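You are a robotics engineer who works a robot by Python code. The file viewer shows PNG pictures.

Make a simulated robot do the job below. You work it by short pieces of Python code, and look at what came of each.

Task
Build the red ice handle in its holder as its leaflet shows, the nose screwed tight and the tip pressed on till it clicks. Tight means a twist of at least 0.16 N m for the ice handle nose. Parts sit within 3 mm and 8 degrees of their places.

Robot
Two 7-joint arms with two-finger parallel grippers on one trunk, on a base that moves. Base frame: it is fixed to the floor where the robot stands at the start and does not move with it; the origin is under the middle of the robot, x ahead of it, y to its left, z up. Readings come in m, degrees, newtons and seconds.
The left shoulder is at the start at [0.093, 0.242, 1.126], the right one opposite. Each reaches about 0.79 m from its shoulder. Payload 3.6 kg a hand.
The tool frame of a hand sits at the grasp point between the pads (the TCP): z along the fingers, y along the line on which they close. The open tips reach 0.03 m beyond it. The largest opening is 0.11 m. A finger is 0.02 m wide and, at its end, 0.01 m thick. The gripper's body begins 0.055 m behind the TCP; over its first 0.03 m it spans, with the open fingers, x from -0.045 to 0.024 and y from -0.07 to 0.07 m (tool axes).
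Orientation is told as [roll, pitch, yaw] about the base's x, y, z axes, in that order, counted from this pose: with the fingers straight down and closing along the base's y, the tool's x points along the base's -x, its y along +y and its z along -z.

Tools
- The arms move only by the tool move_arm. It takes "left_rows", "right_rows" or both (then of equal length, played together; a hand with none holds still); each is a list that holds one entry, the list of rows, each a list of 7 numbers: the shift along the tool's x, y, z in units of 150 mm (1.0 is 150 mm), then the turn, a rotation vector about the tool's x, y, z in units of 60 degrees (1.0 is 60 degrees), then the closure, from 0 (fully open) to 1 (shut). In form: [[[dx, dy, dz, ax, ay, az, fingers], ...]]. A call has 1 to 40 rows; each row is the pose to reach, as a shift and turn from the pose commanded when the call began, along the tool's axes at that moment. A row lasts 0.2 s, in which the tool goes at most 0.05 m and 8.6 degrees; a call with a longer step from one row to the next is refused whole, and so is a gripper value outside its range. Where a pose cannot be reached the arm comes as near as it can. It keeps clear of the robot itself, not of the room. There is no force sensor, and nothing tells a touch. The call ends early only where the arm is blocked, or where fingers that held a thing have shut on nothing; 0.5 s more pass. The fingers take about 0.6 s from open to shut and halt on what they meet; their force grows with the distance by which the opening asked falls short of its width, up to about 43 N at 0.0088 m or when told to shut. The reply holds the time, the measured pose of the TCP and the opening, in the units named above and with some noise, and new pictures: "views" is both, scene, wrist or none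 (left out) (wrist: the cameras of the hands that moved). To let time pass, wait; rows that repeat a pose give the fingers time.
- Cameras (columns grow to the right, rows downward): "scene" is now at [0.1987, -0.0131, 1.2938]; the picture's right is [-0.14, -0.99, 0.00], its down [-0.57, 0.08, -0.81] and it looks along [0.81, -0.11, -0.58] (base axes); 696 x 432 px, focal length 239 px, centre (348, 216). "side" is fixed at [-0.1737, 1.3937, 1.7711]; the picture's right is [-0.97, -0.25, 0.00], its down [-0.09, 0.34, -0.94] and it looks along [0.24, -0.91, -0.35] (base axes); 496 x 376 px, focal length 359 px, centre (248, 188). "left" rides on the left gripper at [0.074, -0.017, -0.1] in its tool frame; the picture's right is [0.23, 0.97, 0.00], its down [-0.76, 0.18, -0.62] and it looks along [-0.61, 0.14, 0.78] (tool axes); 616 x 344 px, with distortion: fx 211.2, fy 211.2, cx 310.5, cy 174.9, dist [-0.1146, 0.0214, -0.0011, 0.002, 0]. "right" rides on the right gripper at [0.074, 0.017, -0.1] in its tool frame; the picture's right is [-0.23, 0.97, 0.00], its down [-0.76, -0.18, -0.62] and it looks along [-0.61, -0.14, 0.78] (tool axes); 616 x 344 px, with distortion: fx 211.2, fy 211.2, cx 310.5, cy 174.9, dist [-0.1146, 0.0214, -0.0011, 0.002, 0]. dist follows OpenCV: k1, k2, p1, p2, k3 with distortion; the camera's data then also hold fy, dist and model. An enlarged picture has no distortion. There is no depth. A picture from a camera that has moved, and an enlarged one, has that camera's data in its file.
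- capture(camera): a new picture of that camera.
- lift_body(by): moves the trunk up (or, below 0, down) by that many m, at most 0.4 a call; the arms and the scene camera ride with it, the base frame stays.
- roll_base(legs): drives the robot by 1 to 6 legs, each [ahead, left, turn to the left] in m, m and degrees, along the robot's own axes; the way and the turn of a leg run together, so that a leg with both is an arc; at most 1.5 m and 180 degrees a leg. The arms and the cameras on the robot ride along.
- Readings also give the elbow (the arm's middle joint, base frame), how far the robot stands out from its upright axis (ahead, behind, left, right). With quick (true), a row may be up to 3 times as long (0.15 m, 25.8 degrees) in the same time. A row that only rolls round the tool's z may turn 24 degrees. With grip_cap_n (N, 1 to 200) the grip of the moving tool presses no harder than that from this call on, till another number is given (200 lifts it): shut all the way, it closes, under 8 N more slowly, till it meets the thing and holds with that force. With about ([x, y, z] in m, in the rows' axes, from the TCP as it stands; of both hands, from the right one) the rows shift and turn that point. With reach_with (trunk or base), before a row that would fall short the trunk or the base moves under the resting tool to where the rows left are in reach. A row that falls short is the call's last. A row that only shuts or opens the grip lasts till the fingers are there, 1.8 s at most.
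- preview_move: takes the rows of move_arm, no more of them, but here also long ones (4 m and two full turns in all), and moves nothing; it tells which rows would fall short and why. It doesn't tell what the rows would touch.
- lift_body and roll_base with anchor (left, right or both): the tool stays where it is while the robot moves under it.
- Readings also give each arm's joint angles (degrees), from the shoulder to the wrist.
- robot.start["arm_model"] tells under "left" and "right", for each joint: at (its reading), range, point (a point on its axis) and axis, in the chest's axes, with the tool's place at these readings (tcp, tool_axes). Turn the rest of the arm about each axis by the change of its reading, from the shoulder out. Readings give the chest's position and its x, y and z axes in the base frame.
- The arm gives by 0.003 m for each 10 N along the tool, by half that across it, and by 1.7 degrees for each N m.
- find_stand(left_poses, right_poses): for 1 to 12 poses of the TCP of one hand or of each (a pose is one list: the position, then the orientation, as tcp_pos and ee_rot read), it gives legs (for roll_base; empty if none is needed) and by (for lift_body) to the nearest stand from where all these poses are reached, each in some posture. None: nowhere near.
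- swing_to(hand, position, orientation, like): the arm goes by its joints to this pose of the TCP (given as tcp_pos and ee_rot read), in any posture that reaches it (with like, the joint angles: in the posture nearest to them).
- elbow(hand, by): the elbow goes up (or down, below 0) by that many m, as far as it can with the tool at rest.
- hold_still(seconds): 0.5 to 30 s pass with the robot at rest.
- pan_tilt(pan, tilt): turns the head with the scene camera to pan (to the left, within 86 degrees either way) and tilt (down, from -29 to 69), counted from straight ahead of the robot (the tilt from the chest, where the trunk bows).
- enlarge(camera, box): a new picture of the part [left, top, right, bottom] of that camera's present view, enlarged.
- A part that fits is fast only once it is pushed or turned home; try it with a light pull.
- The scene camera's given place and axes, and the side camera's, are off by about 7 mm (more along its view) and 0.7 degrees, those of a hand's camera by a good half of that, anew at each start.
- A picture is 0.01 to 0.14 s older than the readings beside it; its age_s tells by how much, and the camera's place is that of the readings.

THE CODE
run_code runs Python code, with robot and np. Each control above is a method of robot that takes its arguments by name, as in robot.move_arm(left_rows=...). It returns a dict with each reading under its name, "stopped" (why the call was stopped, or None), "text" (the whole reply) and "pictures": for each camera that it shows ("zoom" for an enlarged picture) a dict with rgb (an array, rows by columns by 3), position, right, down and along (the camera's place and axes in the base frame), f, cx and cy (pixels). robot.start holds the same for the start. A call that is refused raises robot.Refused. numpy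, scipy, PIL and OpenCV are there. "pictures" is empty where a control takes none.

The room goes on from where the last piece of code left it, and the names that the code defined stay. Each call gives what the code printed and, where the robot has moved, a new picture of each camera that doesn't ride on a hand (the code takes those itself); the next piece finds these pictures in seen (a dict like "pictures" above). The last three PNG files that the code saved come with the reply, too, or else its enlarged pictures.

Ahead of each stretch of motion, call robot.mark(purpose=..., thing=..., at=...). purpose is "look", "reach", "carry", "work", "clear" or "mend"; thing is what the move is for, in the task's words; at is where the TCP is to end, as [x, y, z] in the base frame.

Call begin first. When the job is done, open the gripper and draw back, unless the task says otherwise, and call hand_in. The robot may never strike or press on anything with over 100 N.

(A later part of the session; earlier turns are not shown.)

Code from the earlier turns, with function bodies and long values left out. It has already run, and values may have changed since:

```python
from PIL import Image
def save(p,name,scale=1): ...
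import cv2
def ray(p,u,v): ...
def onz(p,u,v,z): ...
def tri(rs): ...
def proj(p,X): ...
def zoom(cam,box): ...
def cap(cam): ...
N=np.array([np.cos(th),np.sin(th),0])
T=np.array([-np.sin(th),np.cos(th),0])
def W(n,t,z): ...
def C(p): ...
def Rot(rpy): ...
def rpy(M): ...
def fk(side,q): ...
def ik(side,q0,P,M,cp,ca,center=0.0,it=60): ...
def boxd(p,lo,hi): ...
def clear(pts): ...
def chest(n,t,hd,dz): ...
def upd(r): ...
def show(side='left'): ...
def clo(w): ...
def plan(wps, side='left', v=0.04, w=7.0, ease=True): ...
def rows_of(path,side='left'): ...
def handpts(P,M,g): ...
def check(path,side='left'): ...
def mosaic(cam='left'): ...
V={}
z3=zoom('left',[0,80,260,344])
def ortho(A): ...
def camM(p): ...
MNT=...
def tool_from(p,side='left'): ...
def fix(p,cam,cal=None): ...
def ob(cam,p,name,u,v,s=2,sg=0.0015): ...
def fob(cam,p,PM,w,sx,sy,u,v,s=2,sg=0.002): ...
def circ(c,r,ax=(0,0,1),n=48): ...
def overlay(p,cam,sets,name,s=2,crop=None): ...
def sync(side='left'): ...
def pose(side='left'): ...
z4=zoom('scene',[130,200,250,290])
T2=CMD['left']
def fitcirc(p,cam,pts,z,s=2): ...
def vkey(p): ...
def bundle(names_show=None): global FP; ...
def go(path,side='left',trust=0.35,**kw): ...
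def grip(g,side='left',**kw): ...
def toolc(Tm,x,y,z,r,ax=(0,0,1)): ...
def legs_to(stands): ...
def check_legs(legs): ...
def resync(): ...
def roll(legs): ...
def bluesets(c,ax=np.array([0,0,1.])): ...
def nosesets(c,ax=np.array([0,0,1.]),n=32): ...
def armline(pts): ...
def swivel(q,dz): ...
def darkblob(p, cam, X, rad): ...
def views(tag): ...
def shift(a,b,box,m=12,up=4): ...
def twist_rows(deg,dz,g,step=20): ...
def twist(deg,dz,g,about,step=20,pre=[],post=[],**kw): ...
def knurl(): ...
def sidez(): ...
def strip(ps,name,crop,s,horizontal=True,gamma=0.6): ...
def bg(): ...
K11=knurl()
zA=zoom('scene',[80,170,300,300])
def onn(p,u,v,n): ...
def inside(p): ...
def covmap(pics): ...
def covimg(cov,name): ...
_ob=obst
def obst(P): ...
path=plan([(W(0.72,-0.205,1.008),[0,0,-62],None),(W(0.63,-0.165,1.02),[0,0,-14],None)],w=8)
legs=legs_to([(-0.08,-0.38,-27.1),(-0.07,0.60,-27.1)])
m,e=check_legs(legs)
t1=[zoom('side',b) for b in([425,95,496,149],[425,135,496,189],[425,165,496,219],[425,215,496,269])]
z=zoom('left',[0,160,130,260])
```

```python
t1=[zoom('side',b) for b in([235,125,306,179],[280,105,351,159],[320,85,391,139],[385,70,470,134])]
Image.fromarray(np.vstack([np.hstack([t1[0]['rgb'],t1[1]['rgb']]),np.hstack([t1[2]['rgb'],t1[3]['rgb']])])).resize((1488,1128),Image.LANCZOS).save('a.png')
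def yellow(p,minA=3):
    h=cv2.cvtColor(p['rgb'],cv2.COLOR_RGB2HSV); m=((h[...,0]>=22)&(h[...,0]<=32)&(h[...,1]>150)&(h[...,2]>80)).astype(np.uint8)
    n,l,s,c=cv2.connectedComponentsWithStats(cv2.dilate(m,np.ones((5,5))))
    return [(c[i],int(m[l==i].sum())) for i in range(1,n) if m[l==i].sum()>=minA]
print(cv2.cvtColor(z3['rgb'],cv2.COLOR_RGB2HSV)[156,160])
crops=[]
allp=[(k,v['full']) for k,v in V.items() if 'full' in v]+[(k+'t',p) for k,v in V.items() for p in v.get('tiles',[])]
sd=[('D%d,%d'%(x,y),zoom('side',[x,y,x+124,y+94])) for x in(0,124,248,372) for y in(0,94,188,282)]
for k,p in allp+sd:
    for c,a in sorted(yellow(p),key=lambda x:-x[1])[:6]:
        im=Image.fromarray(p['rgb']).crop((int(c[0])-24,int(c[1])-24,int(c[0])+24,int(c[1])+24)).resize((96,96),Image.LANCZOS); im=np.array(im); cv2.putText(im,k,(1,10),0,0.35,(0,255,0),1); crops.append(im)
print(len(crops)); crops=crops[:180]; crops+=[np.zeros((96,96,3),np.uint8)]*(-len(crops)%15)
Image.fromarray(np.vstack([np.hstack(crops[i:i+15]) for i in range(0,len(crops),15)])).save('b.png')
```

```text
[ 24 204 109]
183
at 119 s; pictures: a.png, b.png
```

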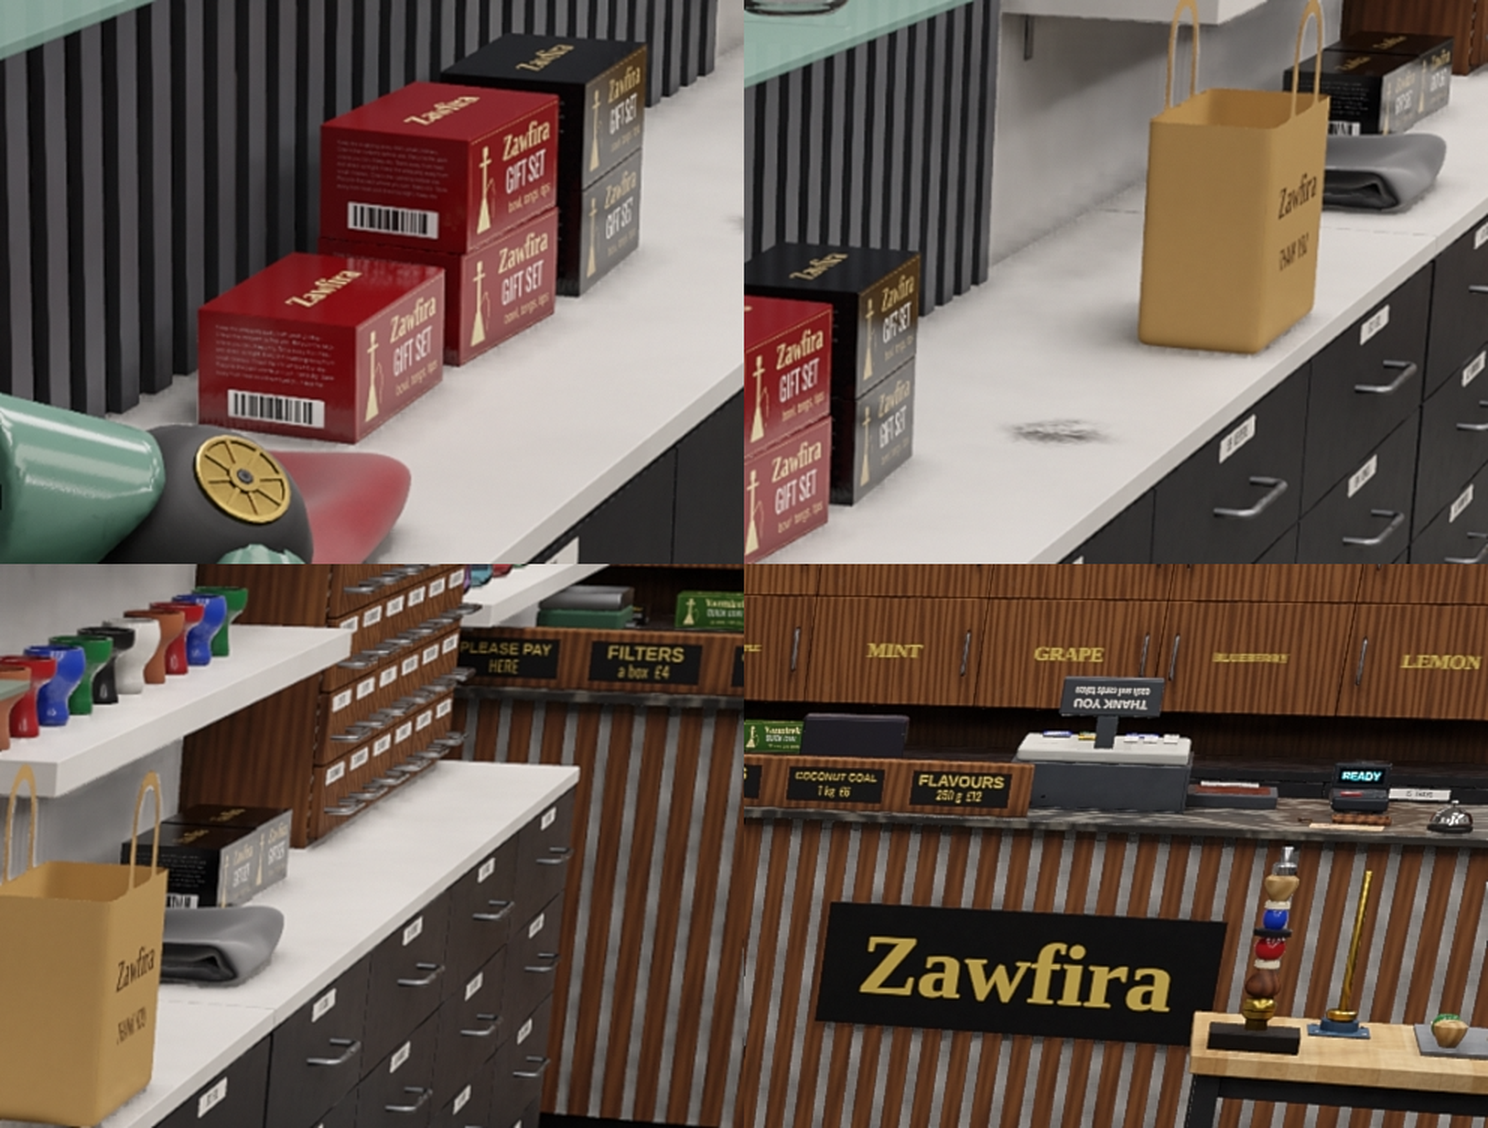

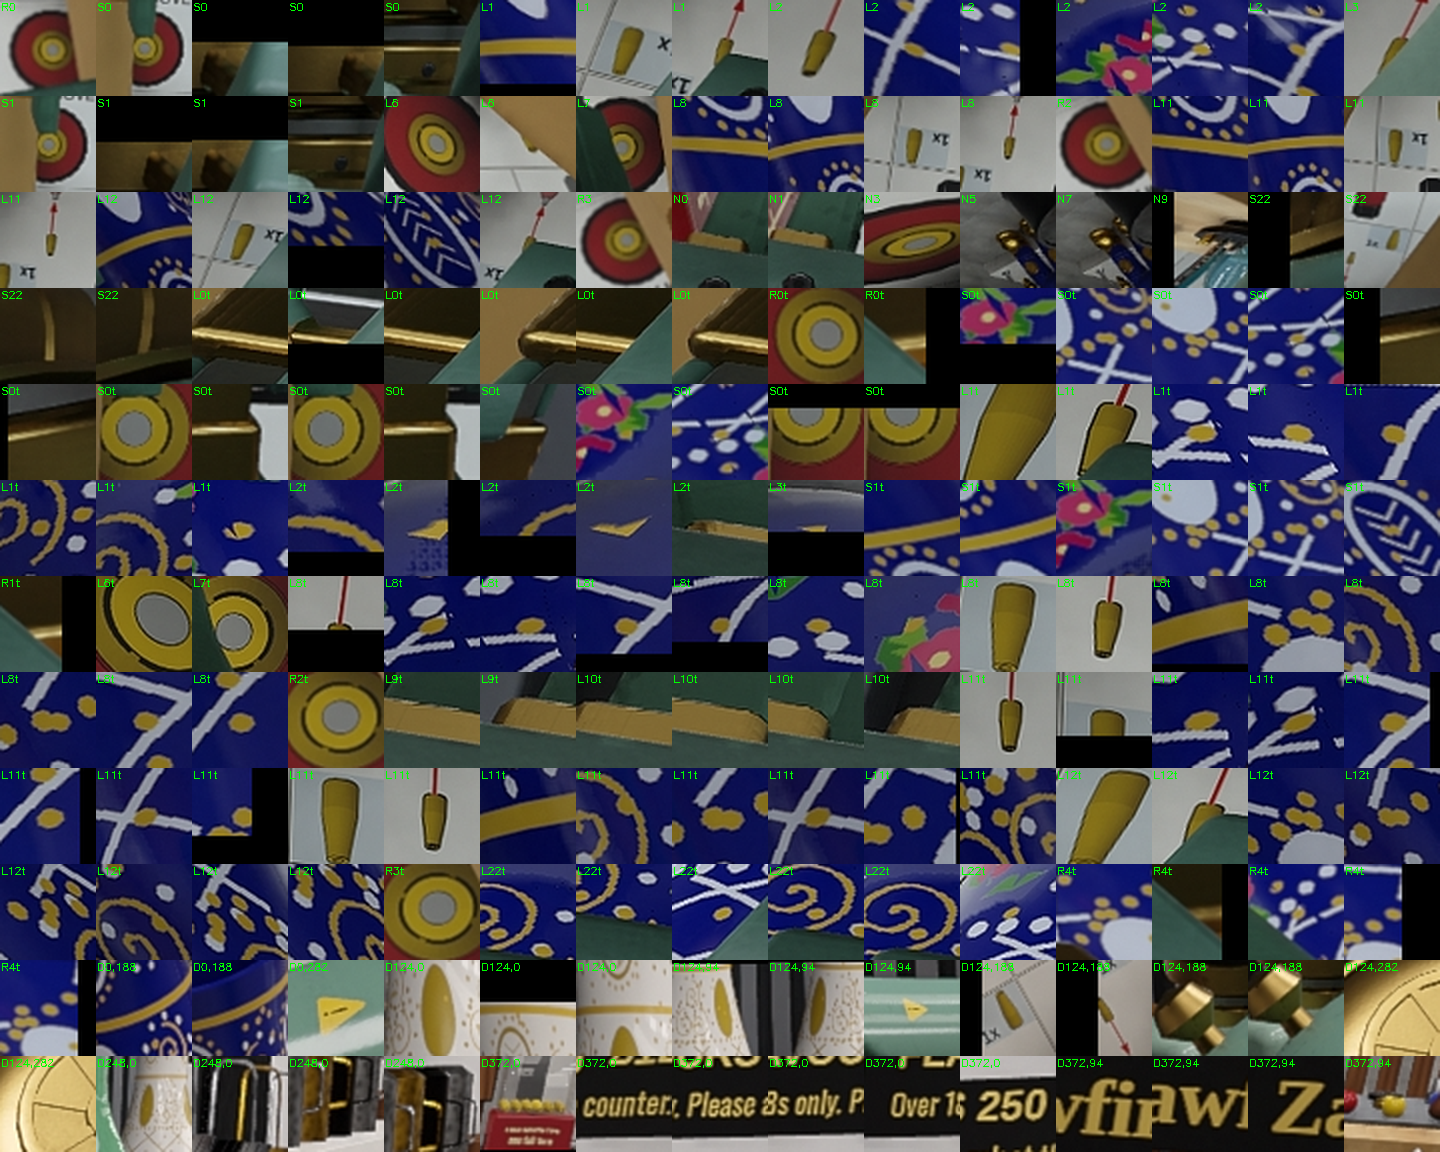

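```python
robot.mark(purpose='look',thing='ice handle tip',at=list(map(float,pose()[0]+[0,0,0.33])))
r=upd(robot.lift_body(by=0.33)); r=upd(robot.pan_tilt(pan=80,tilt=38)); resync(); show(); show('right')
V['S23']=dict(full=cap('scene')); save(V['S23']['full'],'a.png',2); V['L23']=mosaic('left'); save(V['L23']['full'],'b.png',2); V['R5']=mosaic('right'); save(V['R5']['full'],'c.png',2)
```

```text
t 124.5 stopped None tcp [0.5928, 0.756, 1.3504] [0.4227 0.8627 1.3504] rot [0.0, 0.0, -13.7] w 0.0449 
  q [100.7, 70.4, -88.3, 104.5, 139.7, -124.4, 91.5] elbow [0.2146 1.0594 1.4907] base [0.0574, 0.5912, -27.0] chest [0.0622, 0.5918, 1.4626]
t 124.5 stopped None tcp [0.3511, 0.3068, 1.5162] [0.2796 0.3731 1.5162] rot [0.0, -0.2, -27.2] w 0.1099 
  q [131.8, 28.2, -100.8, 92.5, -95.4, 121.2, -158.3] elbow [0.074  0.1777 1.6496] base [0.0574, 0.5912, -27.0] chest [0.0622, 0.5918, 1.4626]
at 125 s; pictures: scene, side, a.png, b.png, c.png
```

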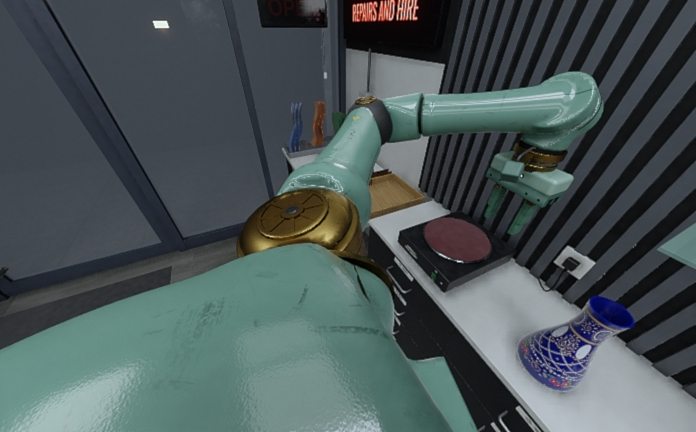

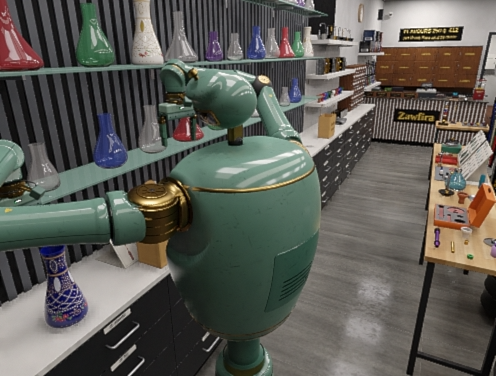

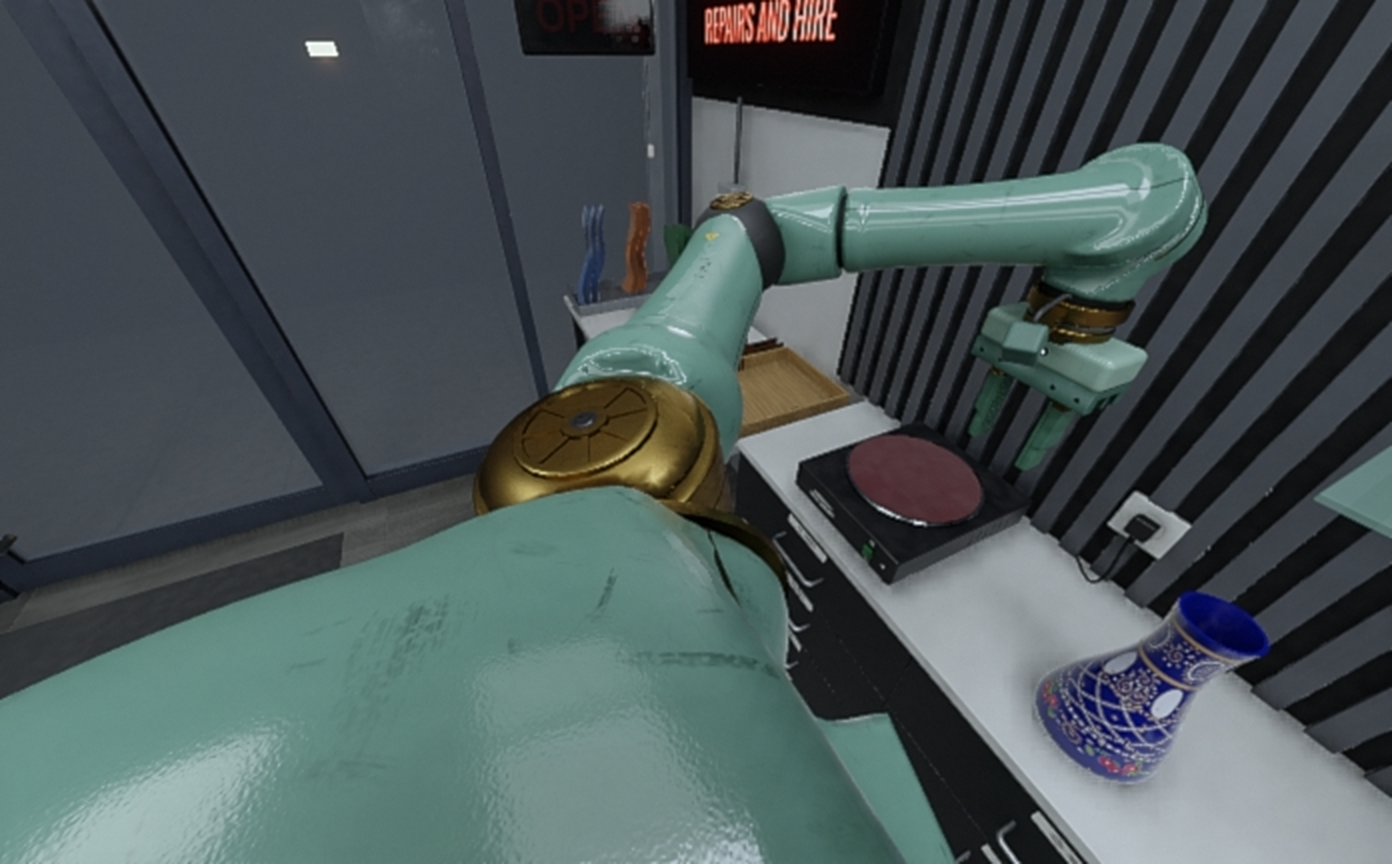

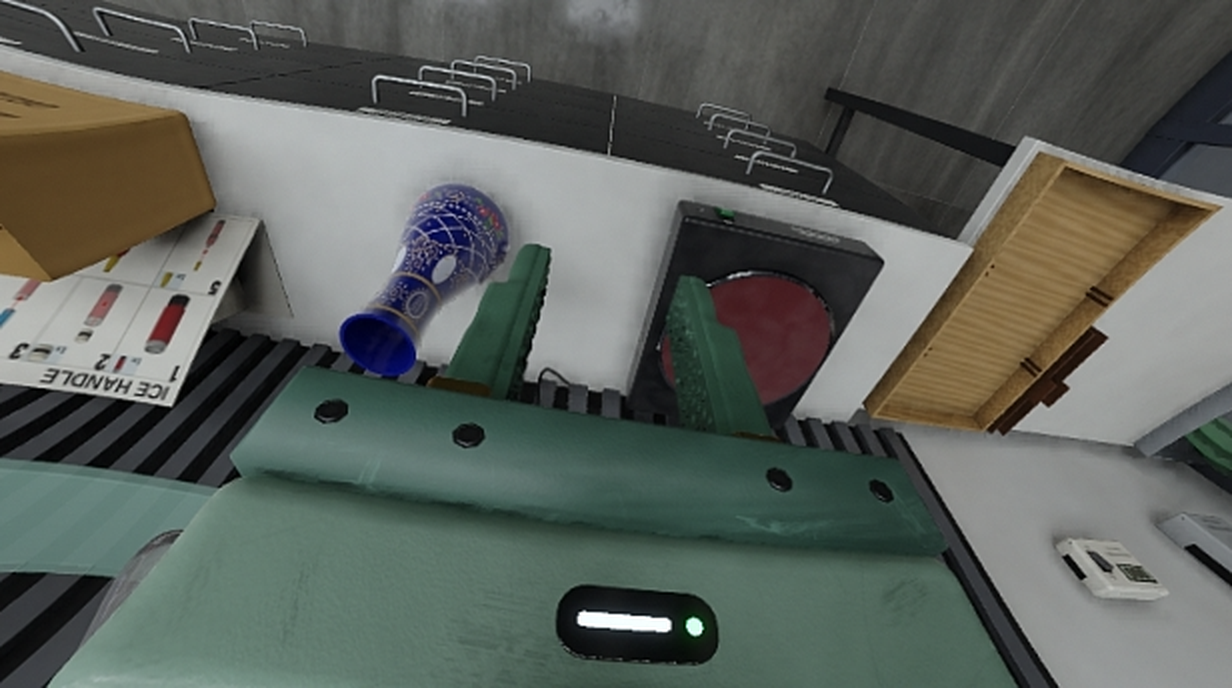

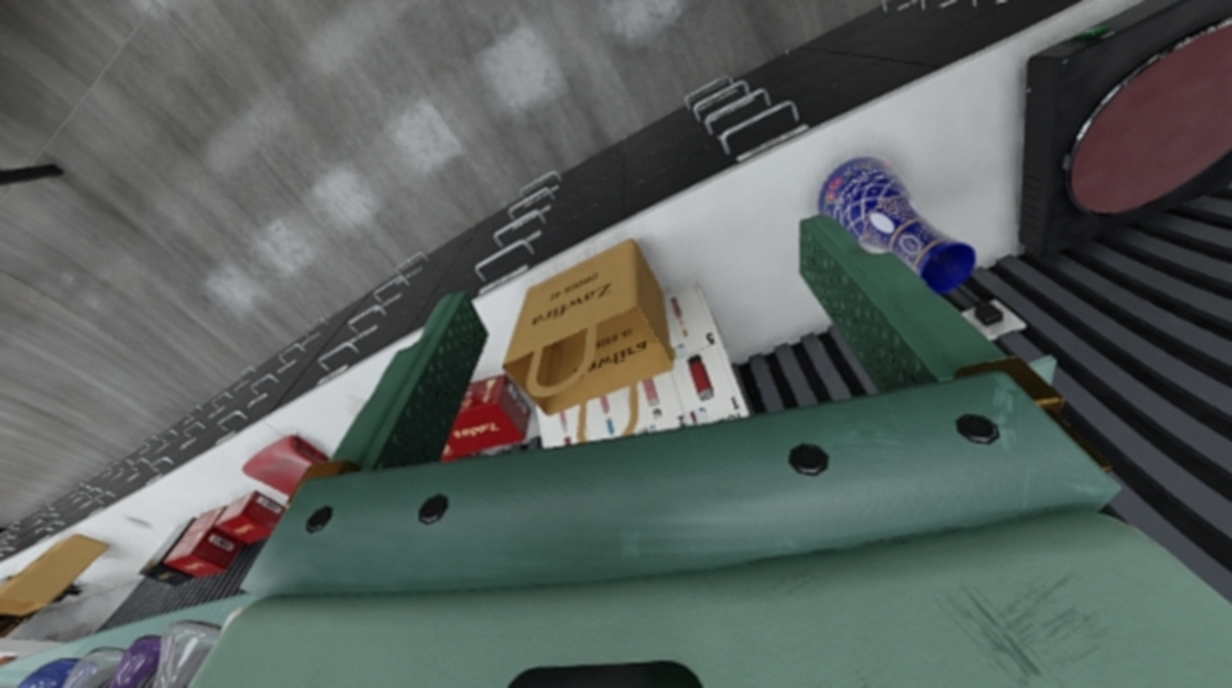

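```python
t1=[zoom('left',b) for b in([0,60,150,170],[160,80,300,200],[370,100,510,225],[440,60,616,225])]
Image.fromarray(np.vstack([np.hstack([t1[0]['rgb'],t1[1]['rgb']]),np.hstack([t1[2]['rgb'],t1[3]['rgb']])])).resize((1540,865),Image.LANCZOS).save('a.png')
save(zoom('side',[455,72,496,103]),'b.png',2)
save(V['N3']['full'],'c.png',2)
```

```text
at 125 s; pictures: a.png, b.png, c.png
```

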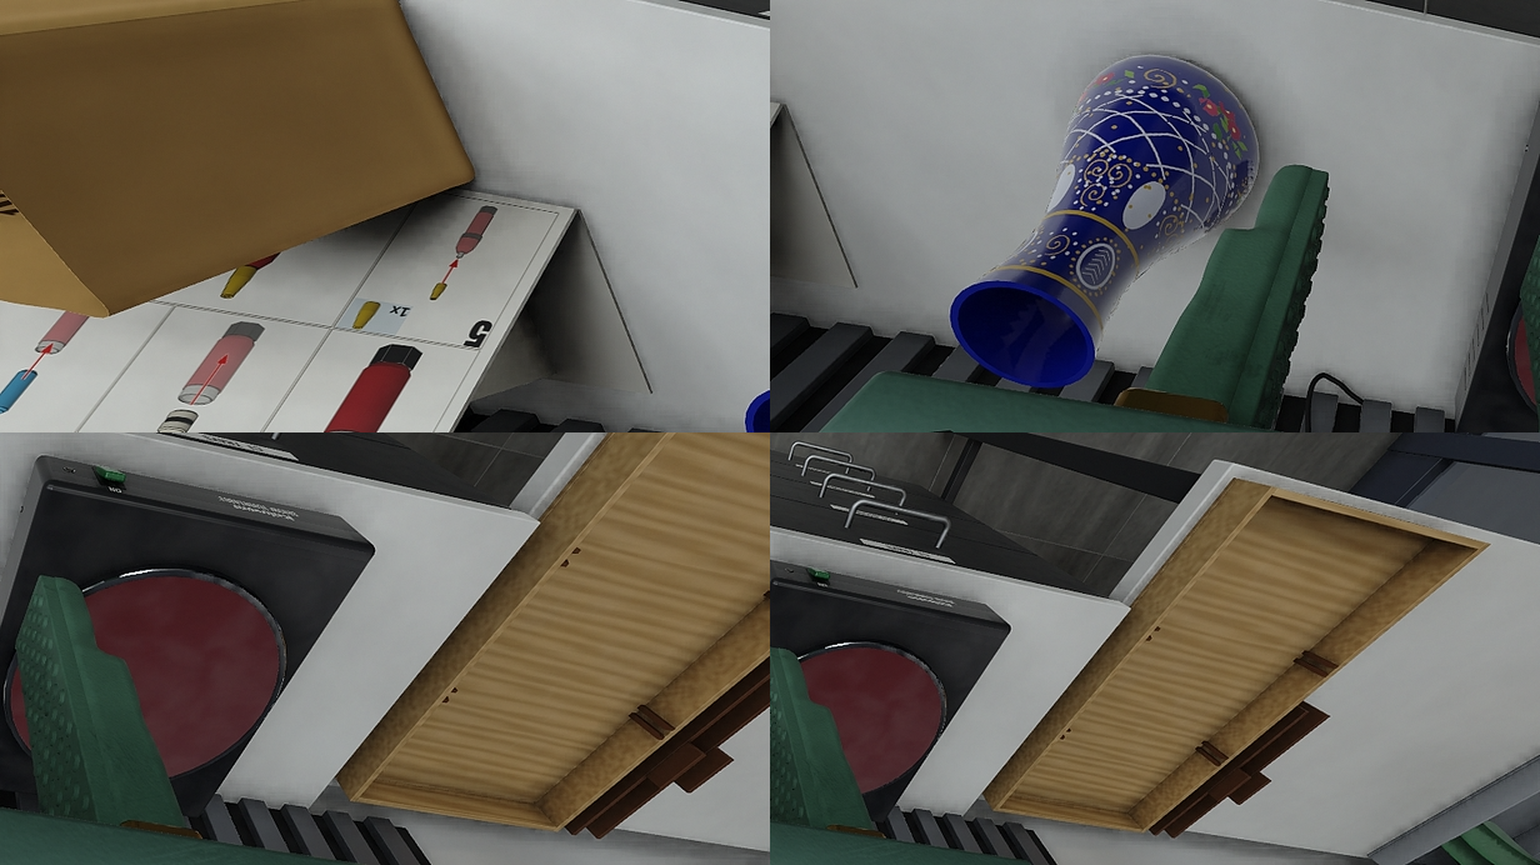

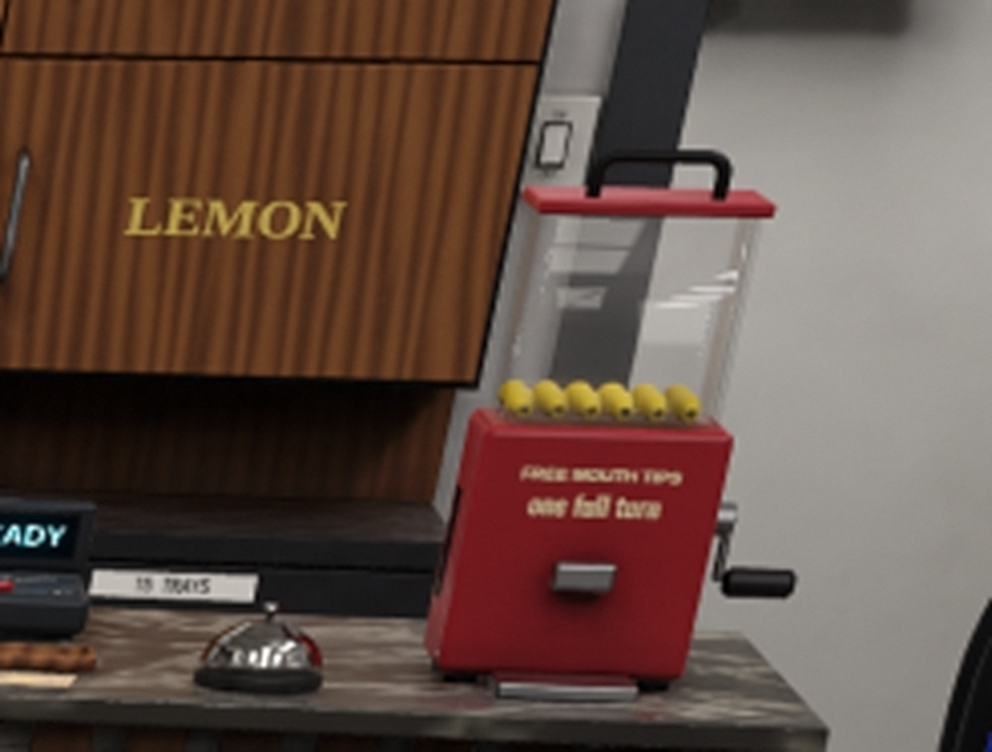

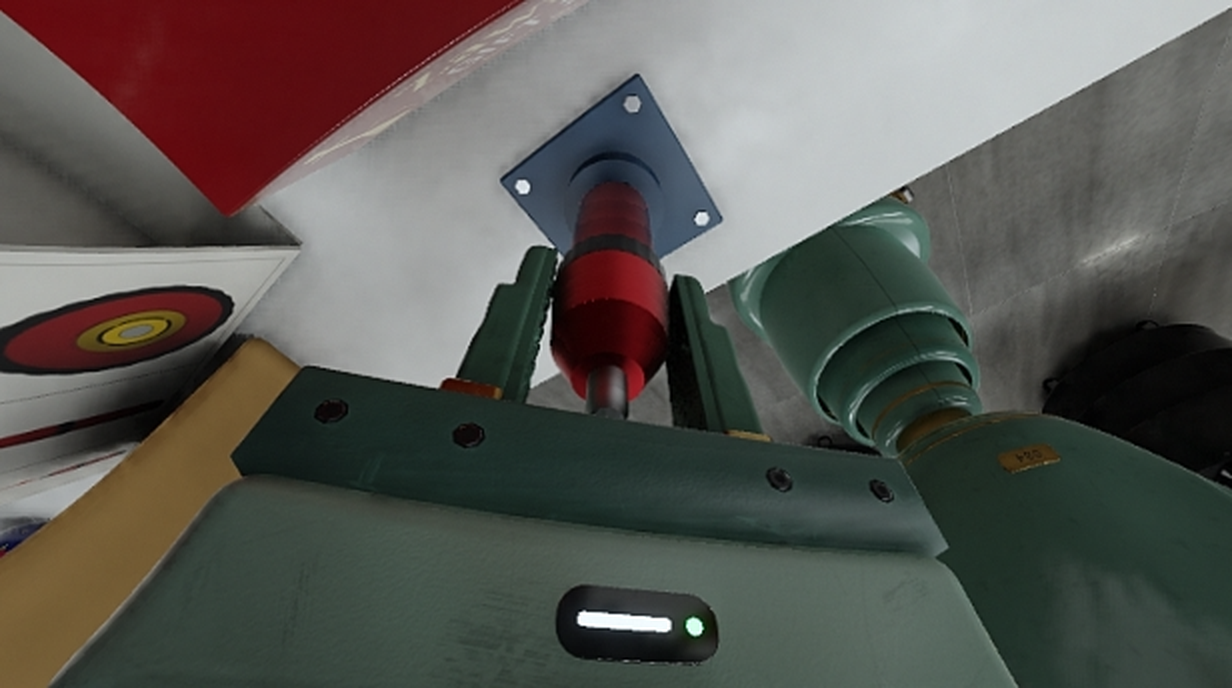

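```python
legs=legs_to([(0.075,-0.11,-27.0)]); m,e=check_legs(legs)
robot.mark(purpose='look',thing='ice handle tip',at=list(map(float,e)))
if m>0.03:
    r=upd(robot.pan_tilt(pan=10,tilt=50)); r=roll(legs)
    V['L24']=mosaic('left'); save(V['L24']['full'],'a.png',2); V['S24']=dict(full=cap('scene')); save(V['S24']['full'],'b.png',2); V['R6']=mosaic('right'); save(V['R6']['full'],'c.png',2)
```

```text
[[0.3181699408905651, -0.6396625242943215, 0.0]] {'left arm': (0.039, 'wrist', 'shelf'), 'left hand': (0.048, 'shelf'), 'right arm': (0.203, 'wrist', 'shelf'), 'right hand': (0.177, 'shelf')} left tcp ends [0.5644 0.1625 1.3504]
t 130.4 stopped None tcp [0.5859, 0.0397, 1.3514] [0.5648 0.1606 1.3514] rot [0.1, 0.0, -14.1] w 0.0449 
  q [100.8, 70.4, -88.3, 104.5, 139.8, -124.6, 91.5] elbow [0.3585 0.362  1.4879] base [0.048, -0.1185, -27.2] chest [0.0524, -0.1226, 1.4637]
  base nt [  0.0716  -0.1059 -27.2   ]
at 130 s; pictures: scene, side, a.png, b.png, c.png
```

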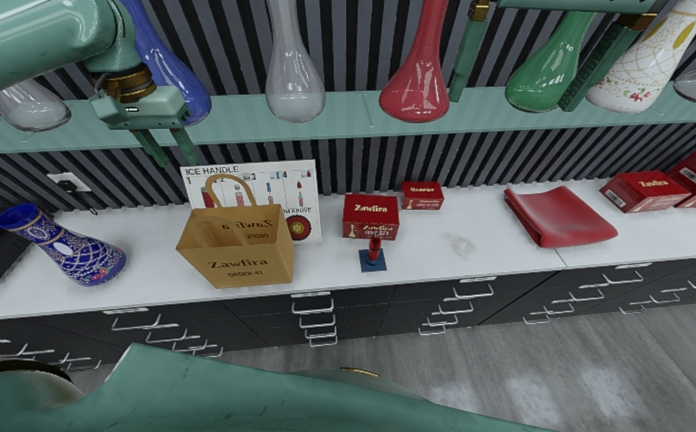

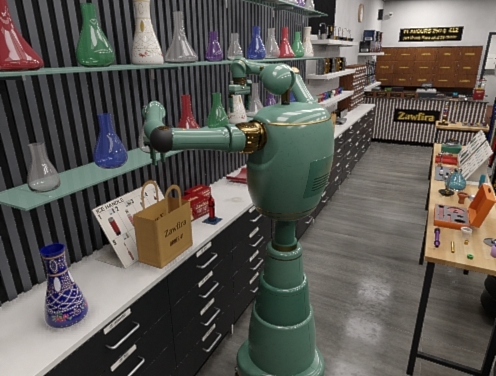

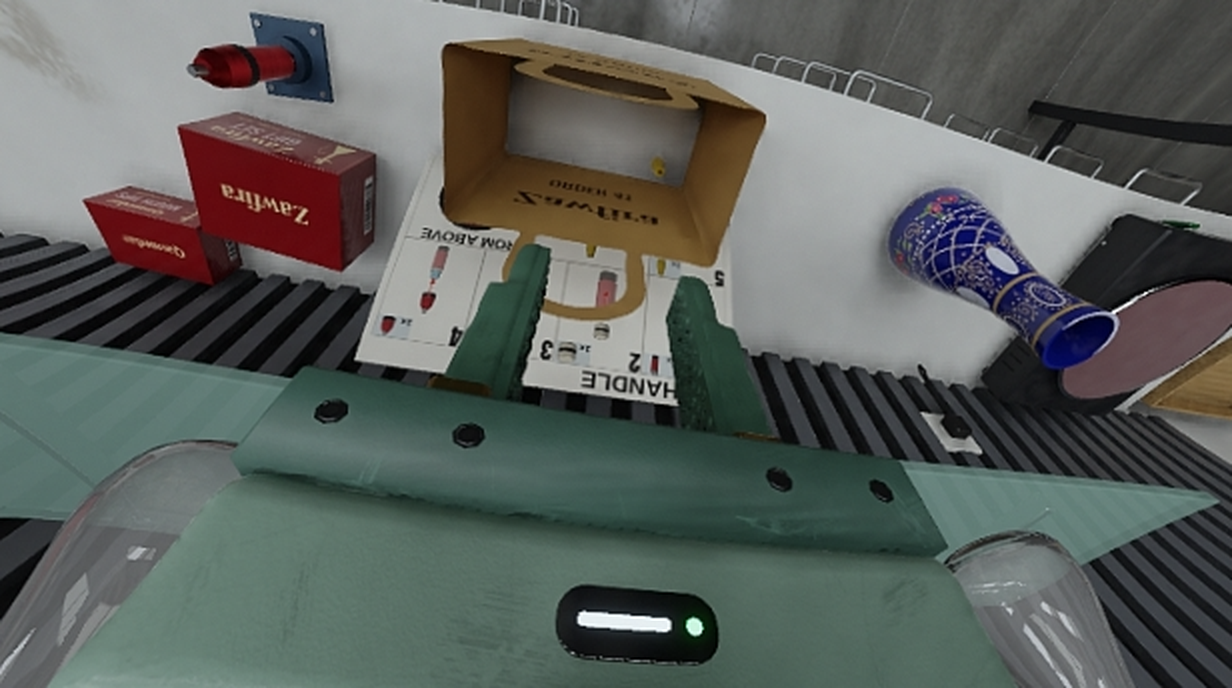

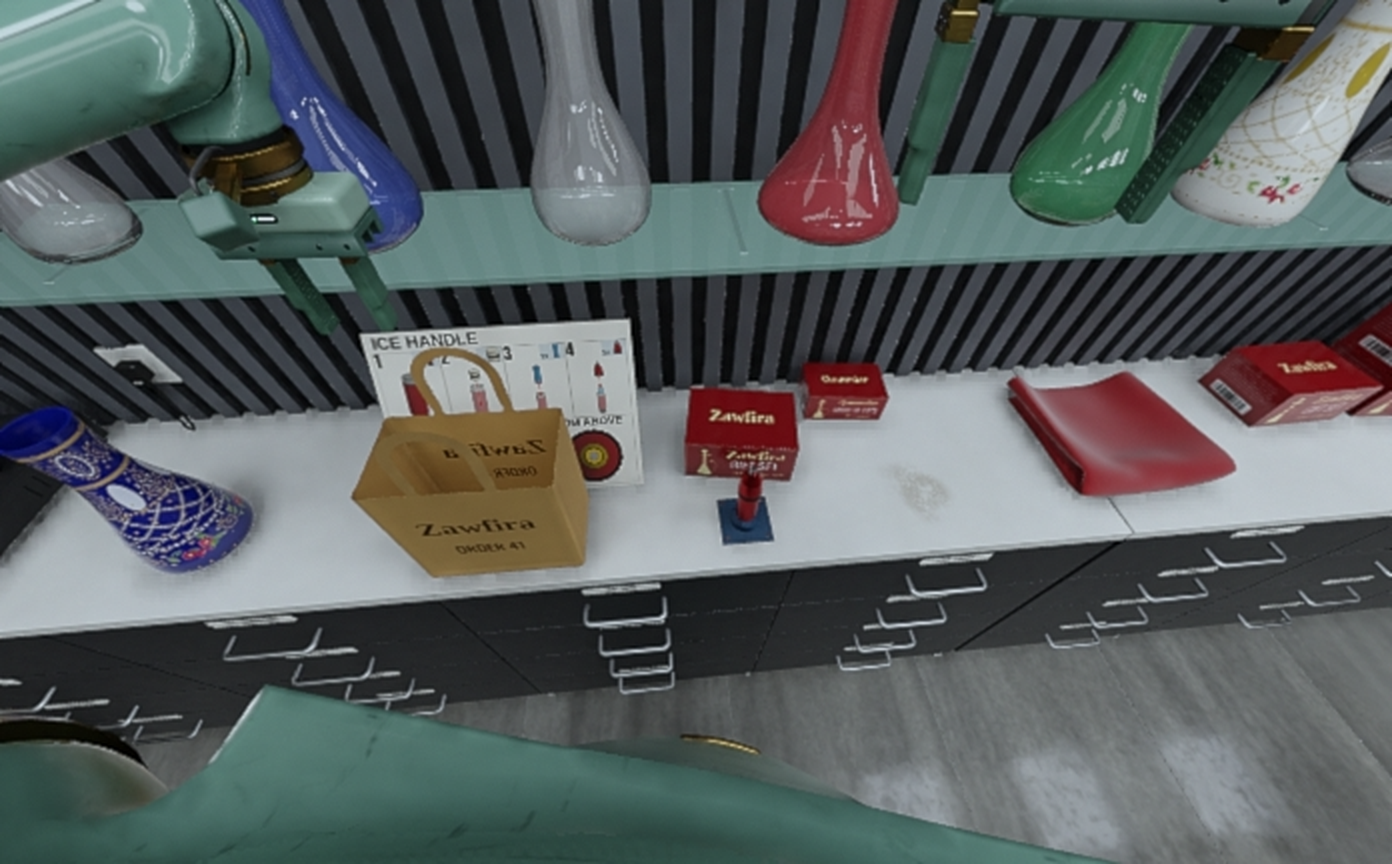

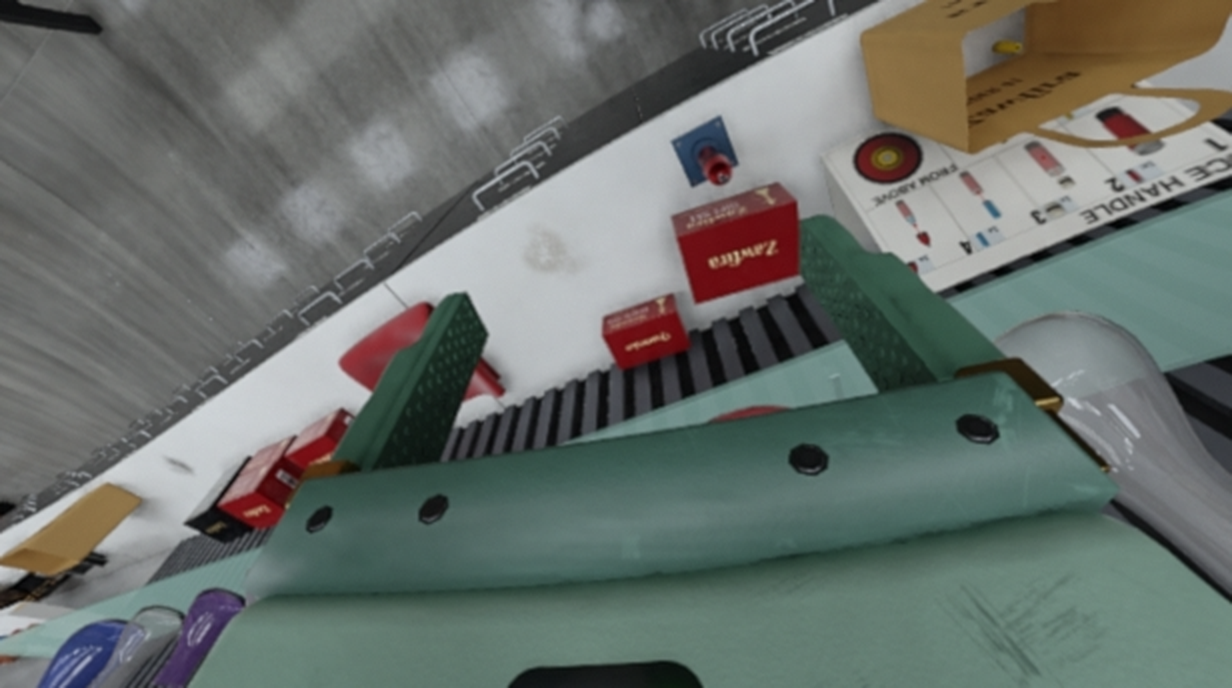

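```python
z40=zoom('left',[205,10,400,140]); save(z40,'a.png',2)
z41=zoom('left',[295,55,370,105]); save(z41,'b.png',2)
z42=zoom('right',[420,0,616,90]); save(z42,'c.png',2)
```

```text
at 130 s; pictures: a.png, b.png, c.png
```

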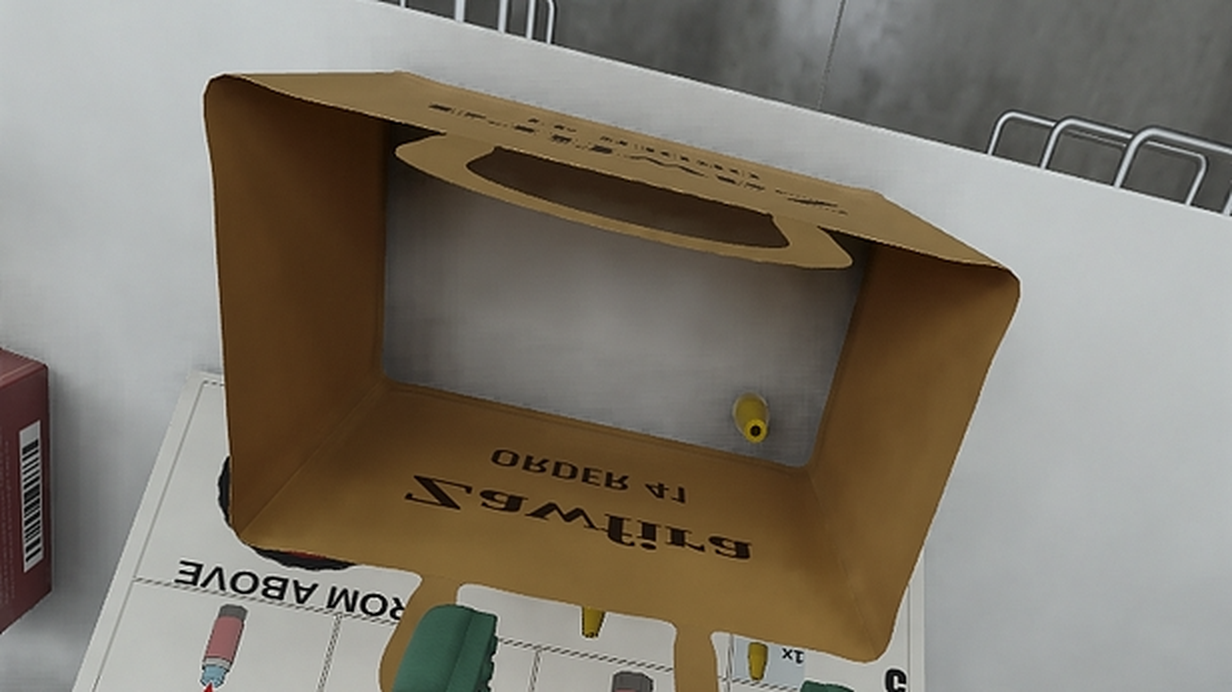

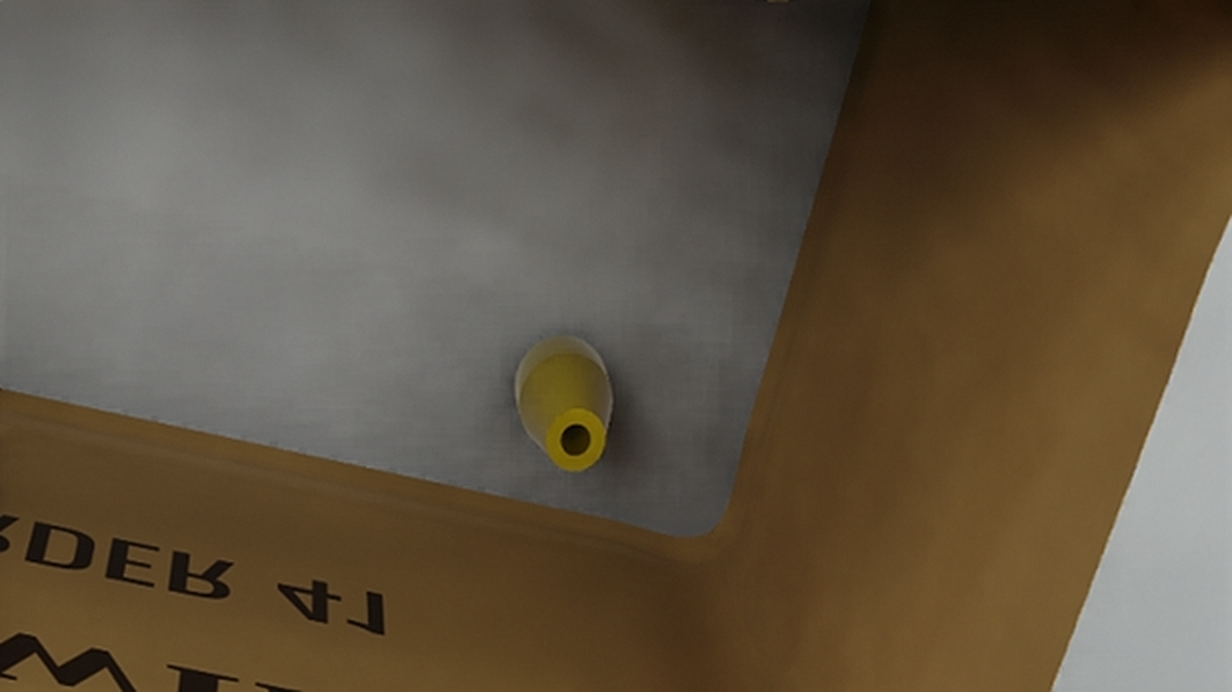

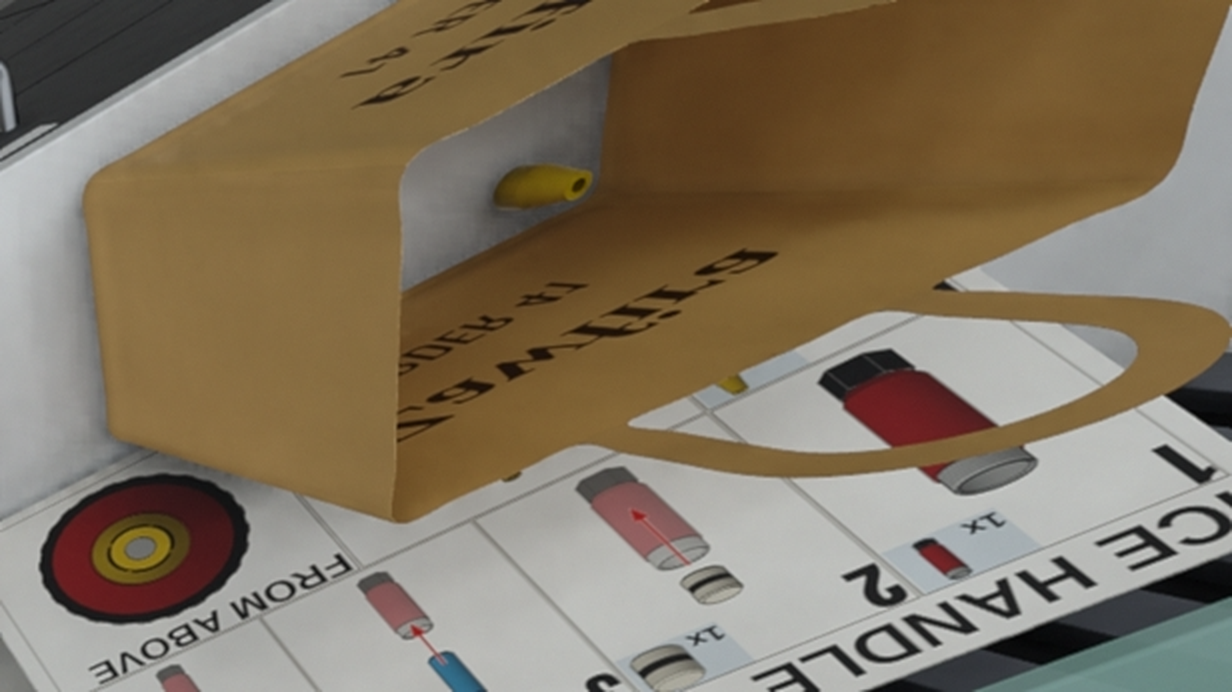

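```python
z43=zoom('scene',[165,160,325,295]); save(z43,'a.png',2)
def boxpts(lo,hi,st=0.004):
    ax=[np.linspace(l,h,max(2,int((h-l)/st)+1)) for l,h in zip(lo,hi)]; P=[]
    for i in range(3):
        j,k=(i+1)%3,(i+2)%3
        for a in(lo[j],hi[j]):
            for b in(lo[k],hi[k]):
                Q=np.zeros((len(ax[i]),3));Q[:,i]=ax[i];Q[:,j]=a;Q[:,k]=b;P.append(Q)
    return np.vstack(P)
def handmodel():
    cam=boxpts([-0.014,-0.014,-0.026],[0.014,0.014,0.0])@MNT['left'][1].T+MNT['left'][0]
    return [boxpts([-0.023,-0.058,-0.073],[0.023,0.058,-0.055]),boxpts([-0.025,-0.058,-0.10],[0.025,0.058,-0.073]),boxpts([-0.045,-0.02,-0.10],[-0.025,0.02,-0.058]),cam,
            np.vstack([circ([0,0,z],r_,n=32) for z,r_ in[(-0.105,0.035),(-0.125,0.038),(-0.137,0.038)]])]
def ovh(p,cam,Tm,name,s=2): overlay(p,cam,[h@Tm[1].T+Tm[0] for h in handmodel()],name,s)
ovh(z4,'scene',T2,'b.png'); ovh(zA,'scene',tool_from(K11),'c.png')
```

```text
at 130 s; pictures: a.png, b.png, c.png
```

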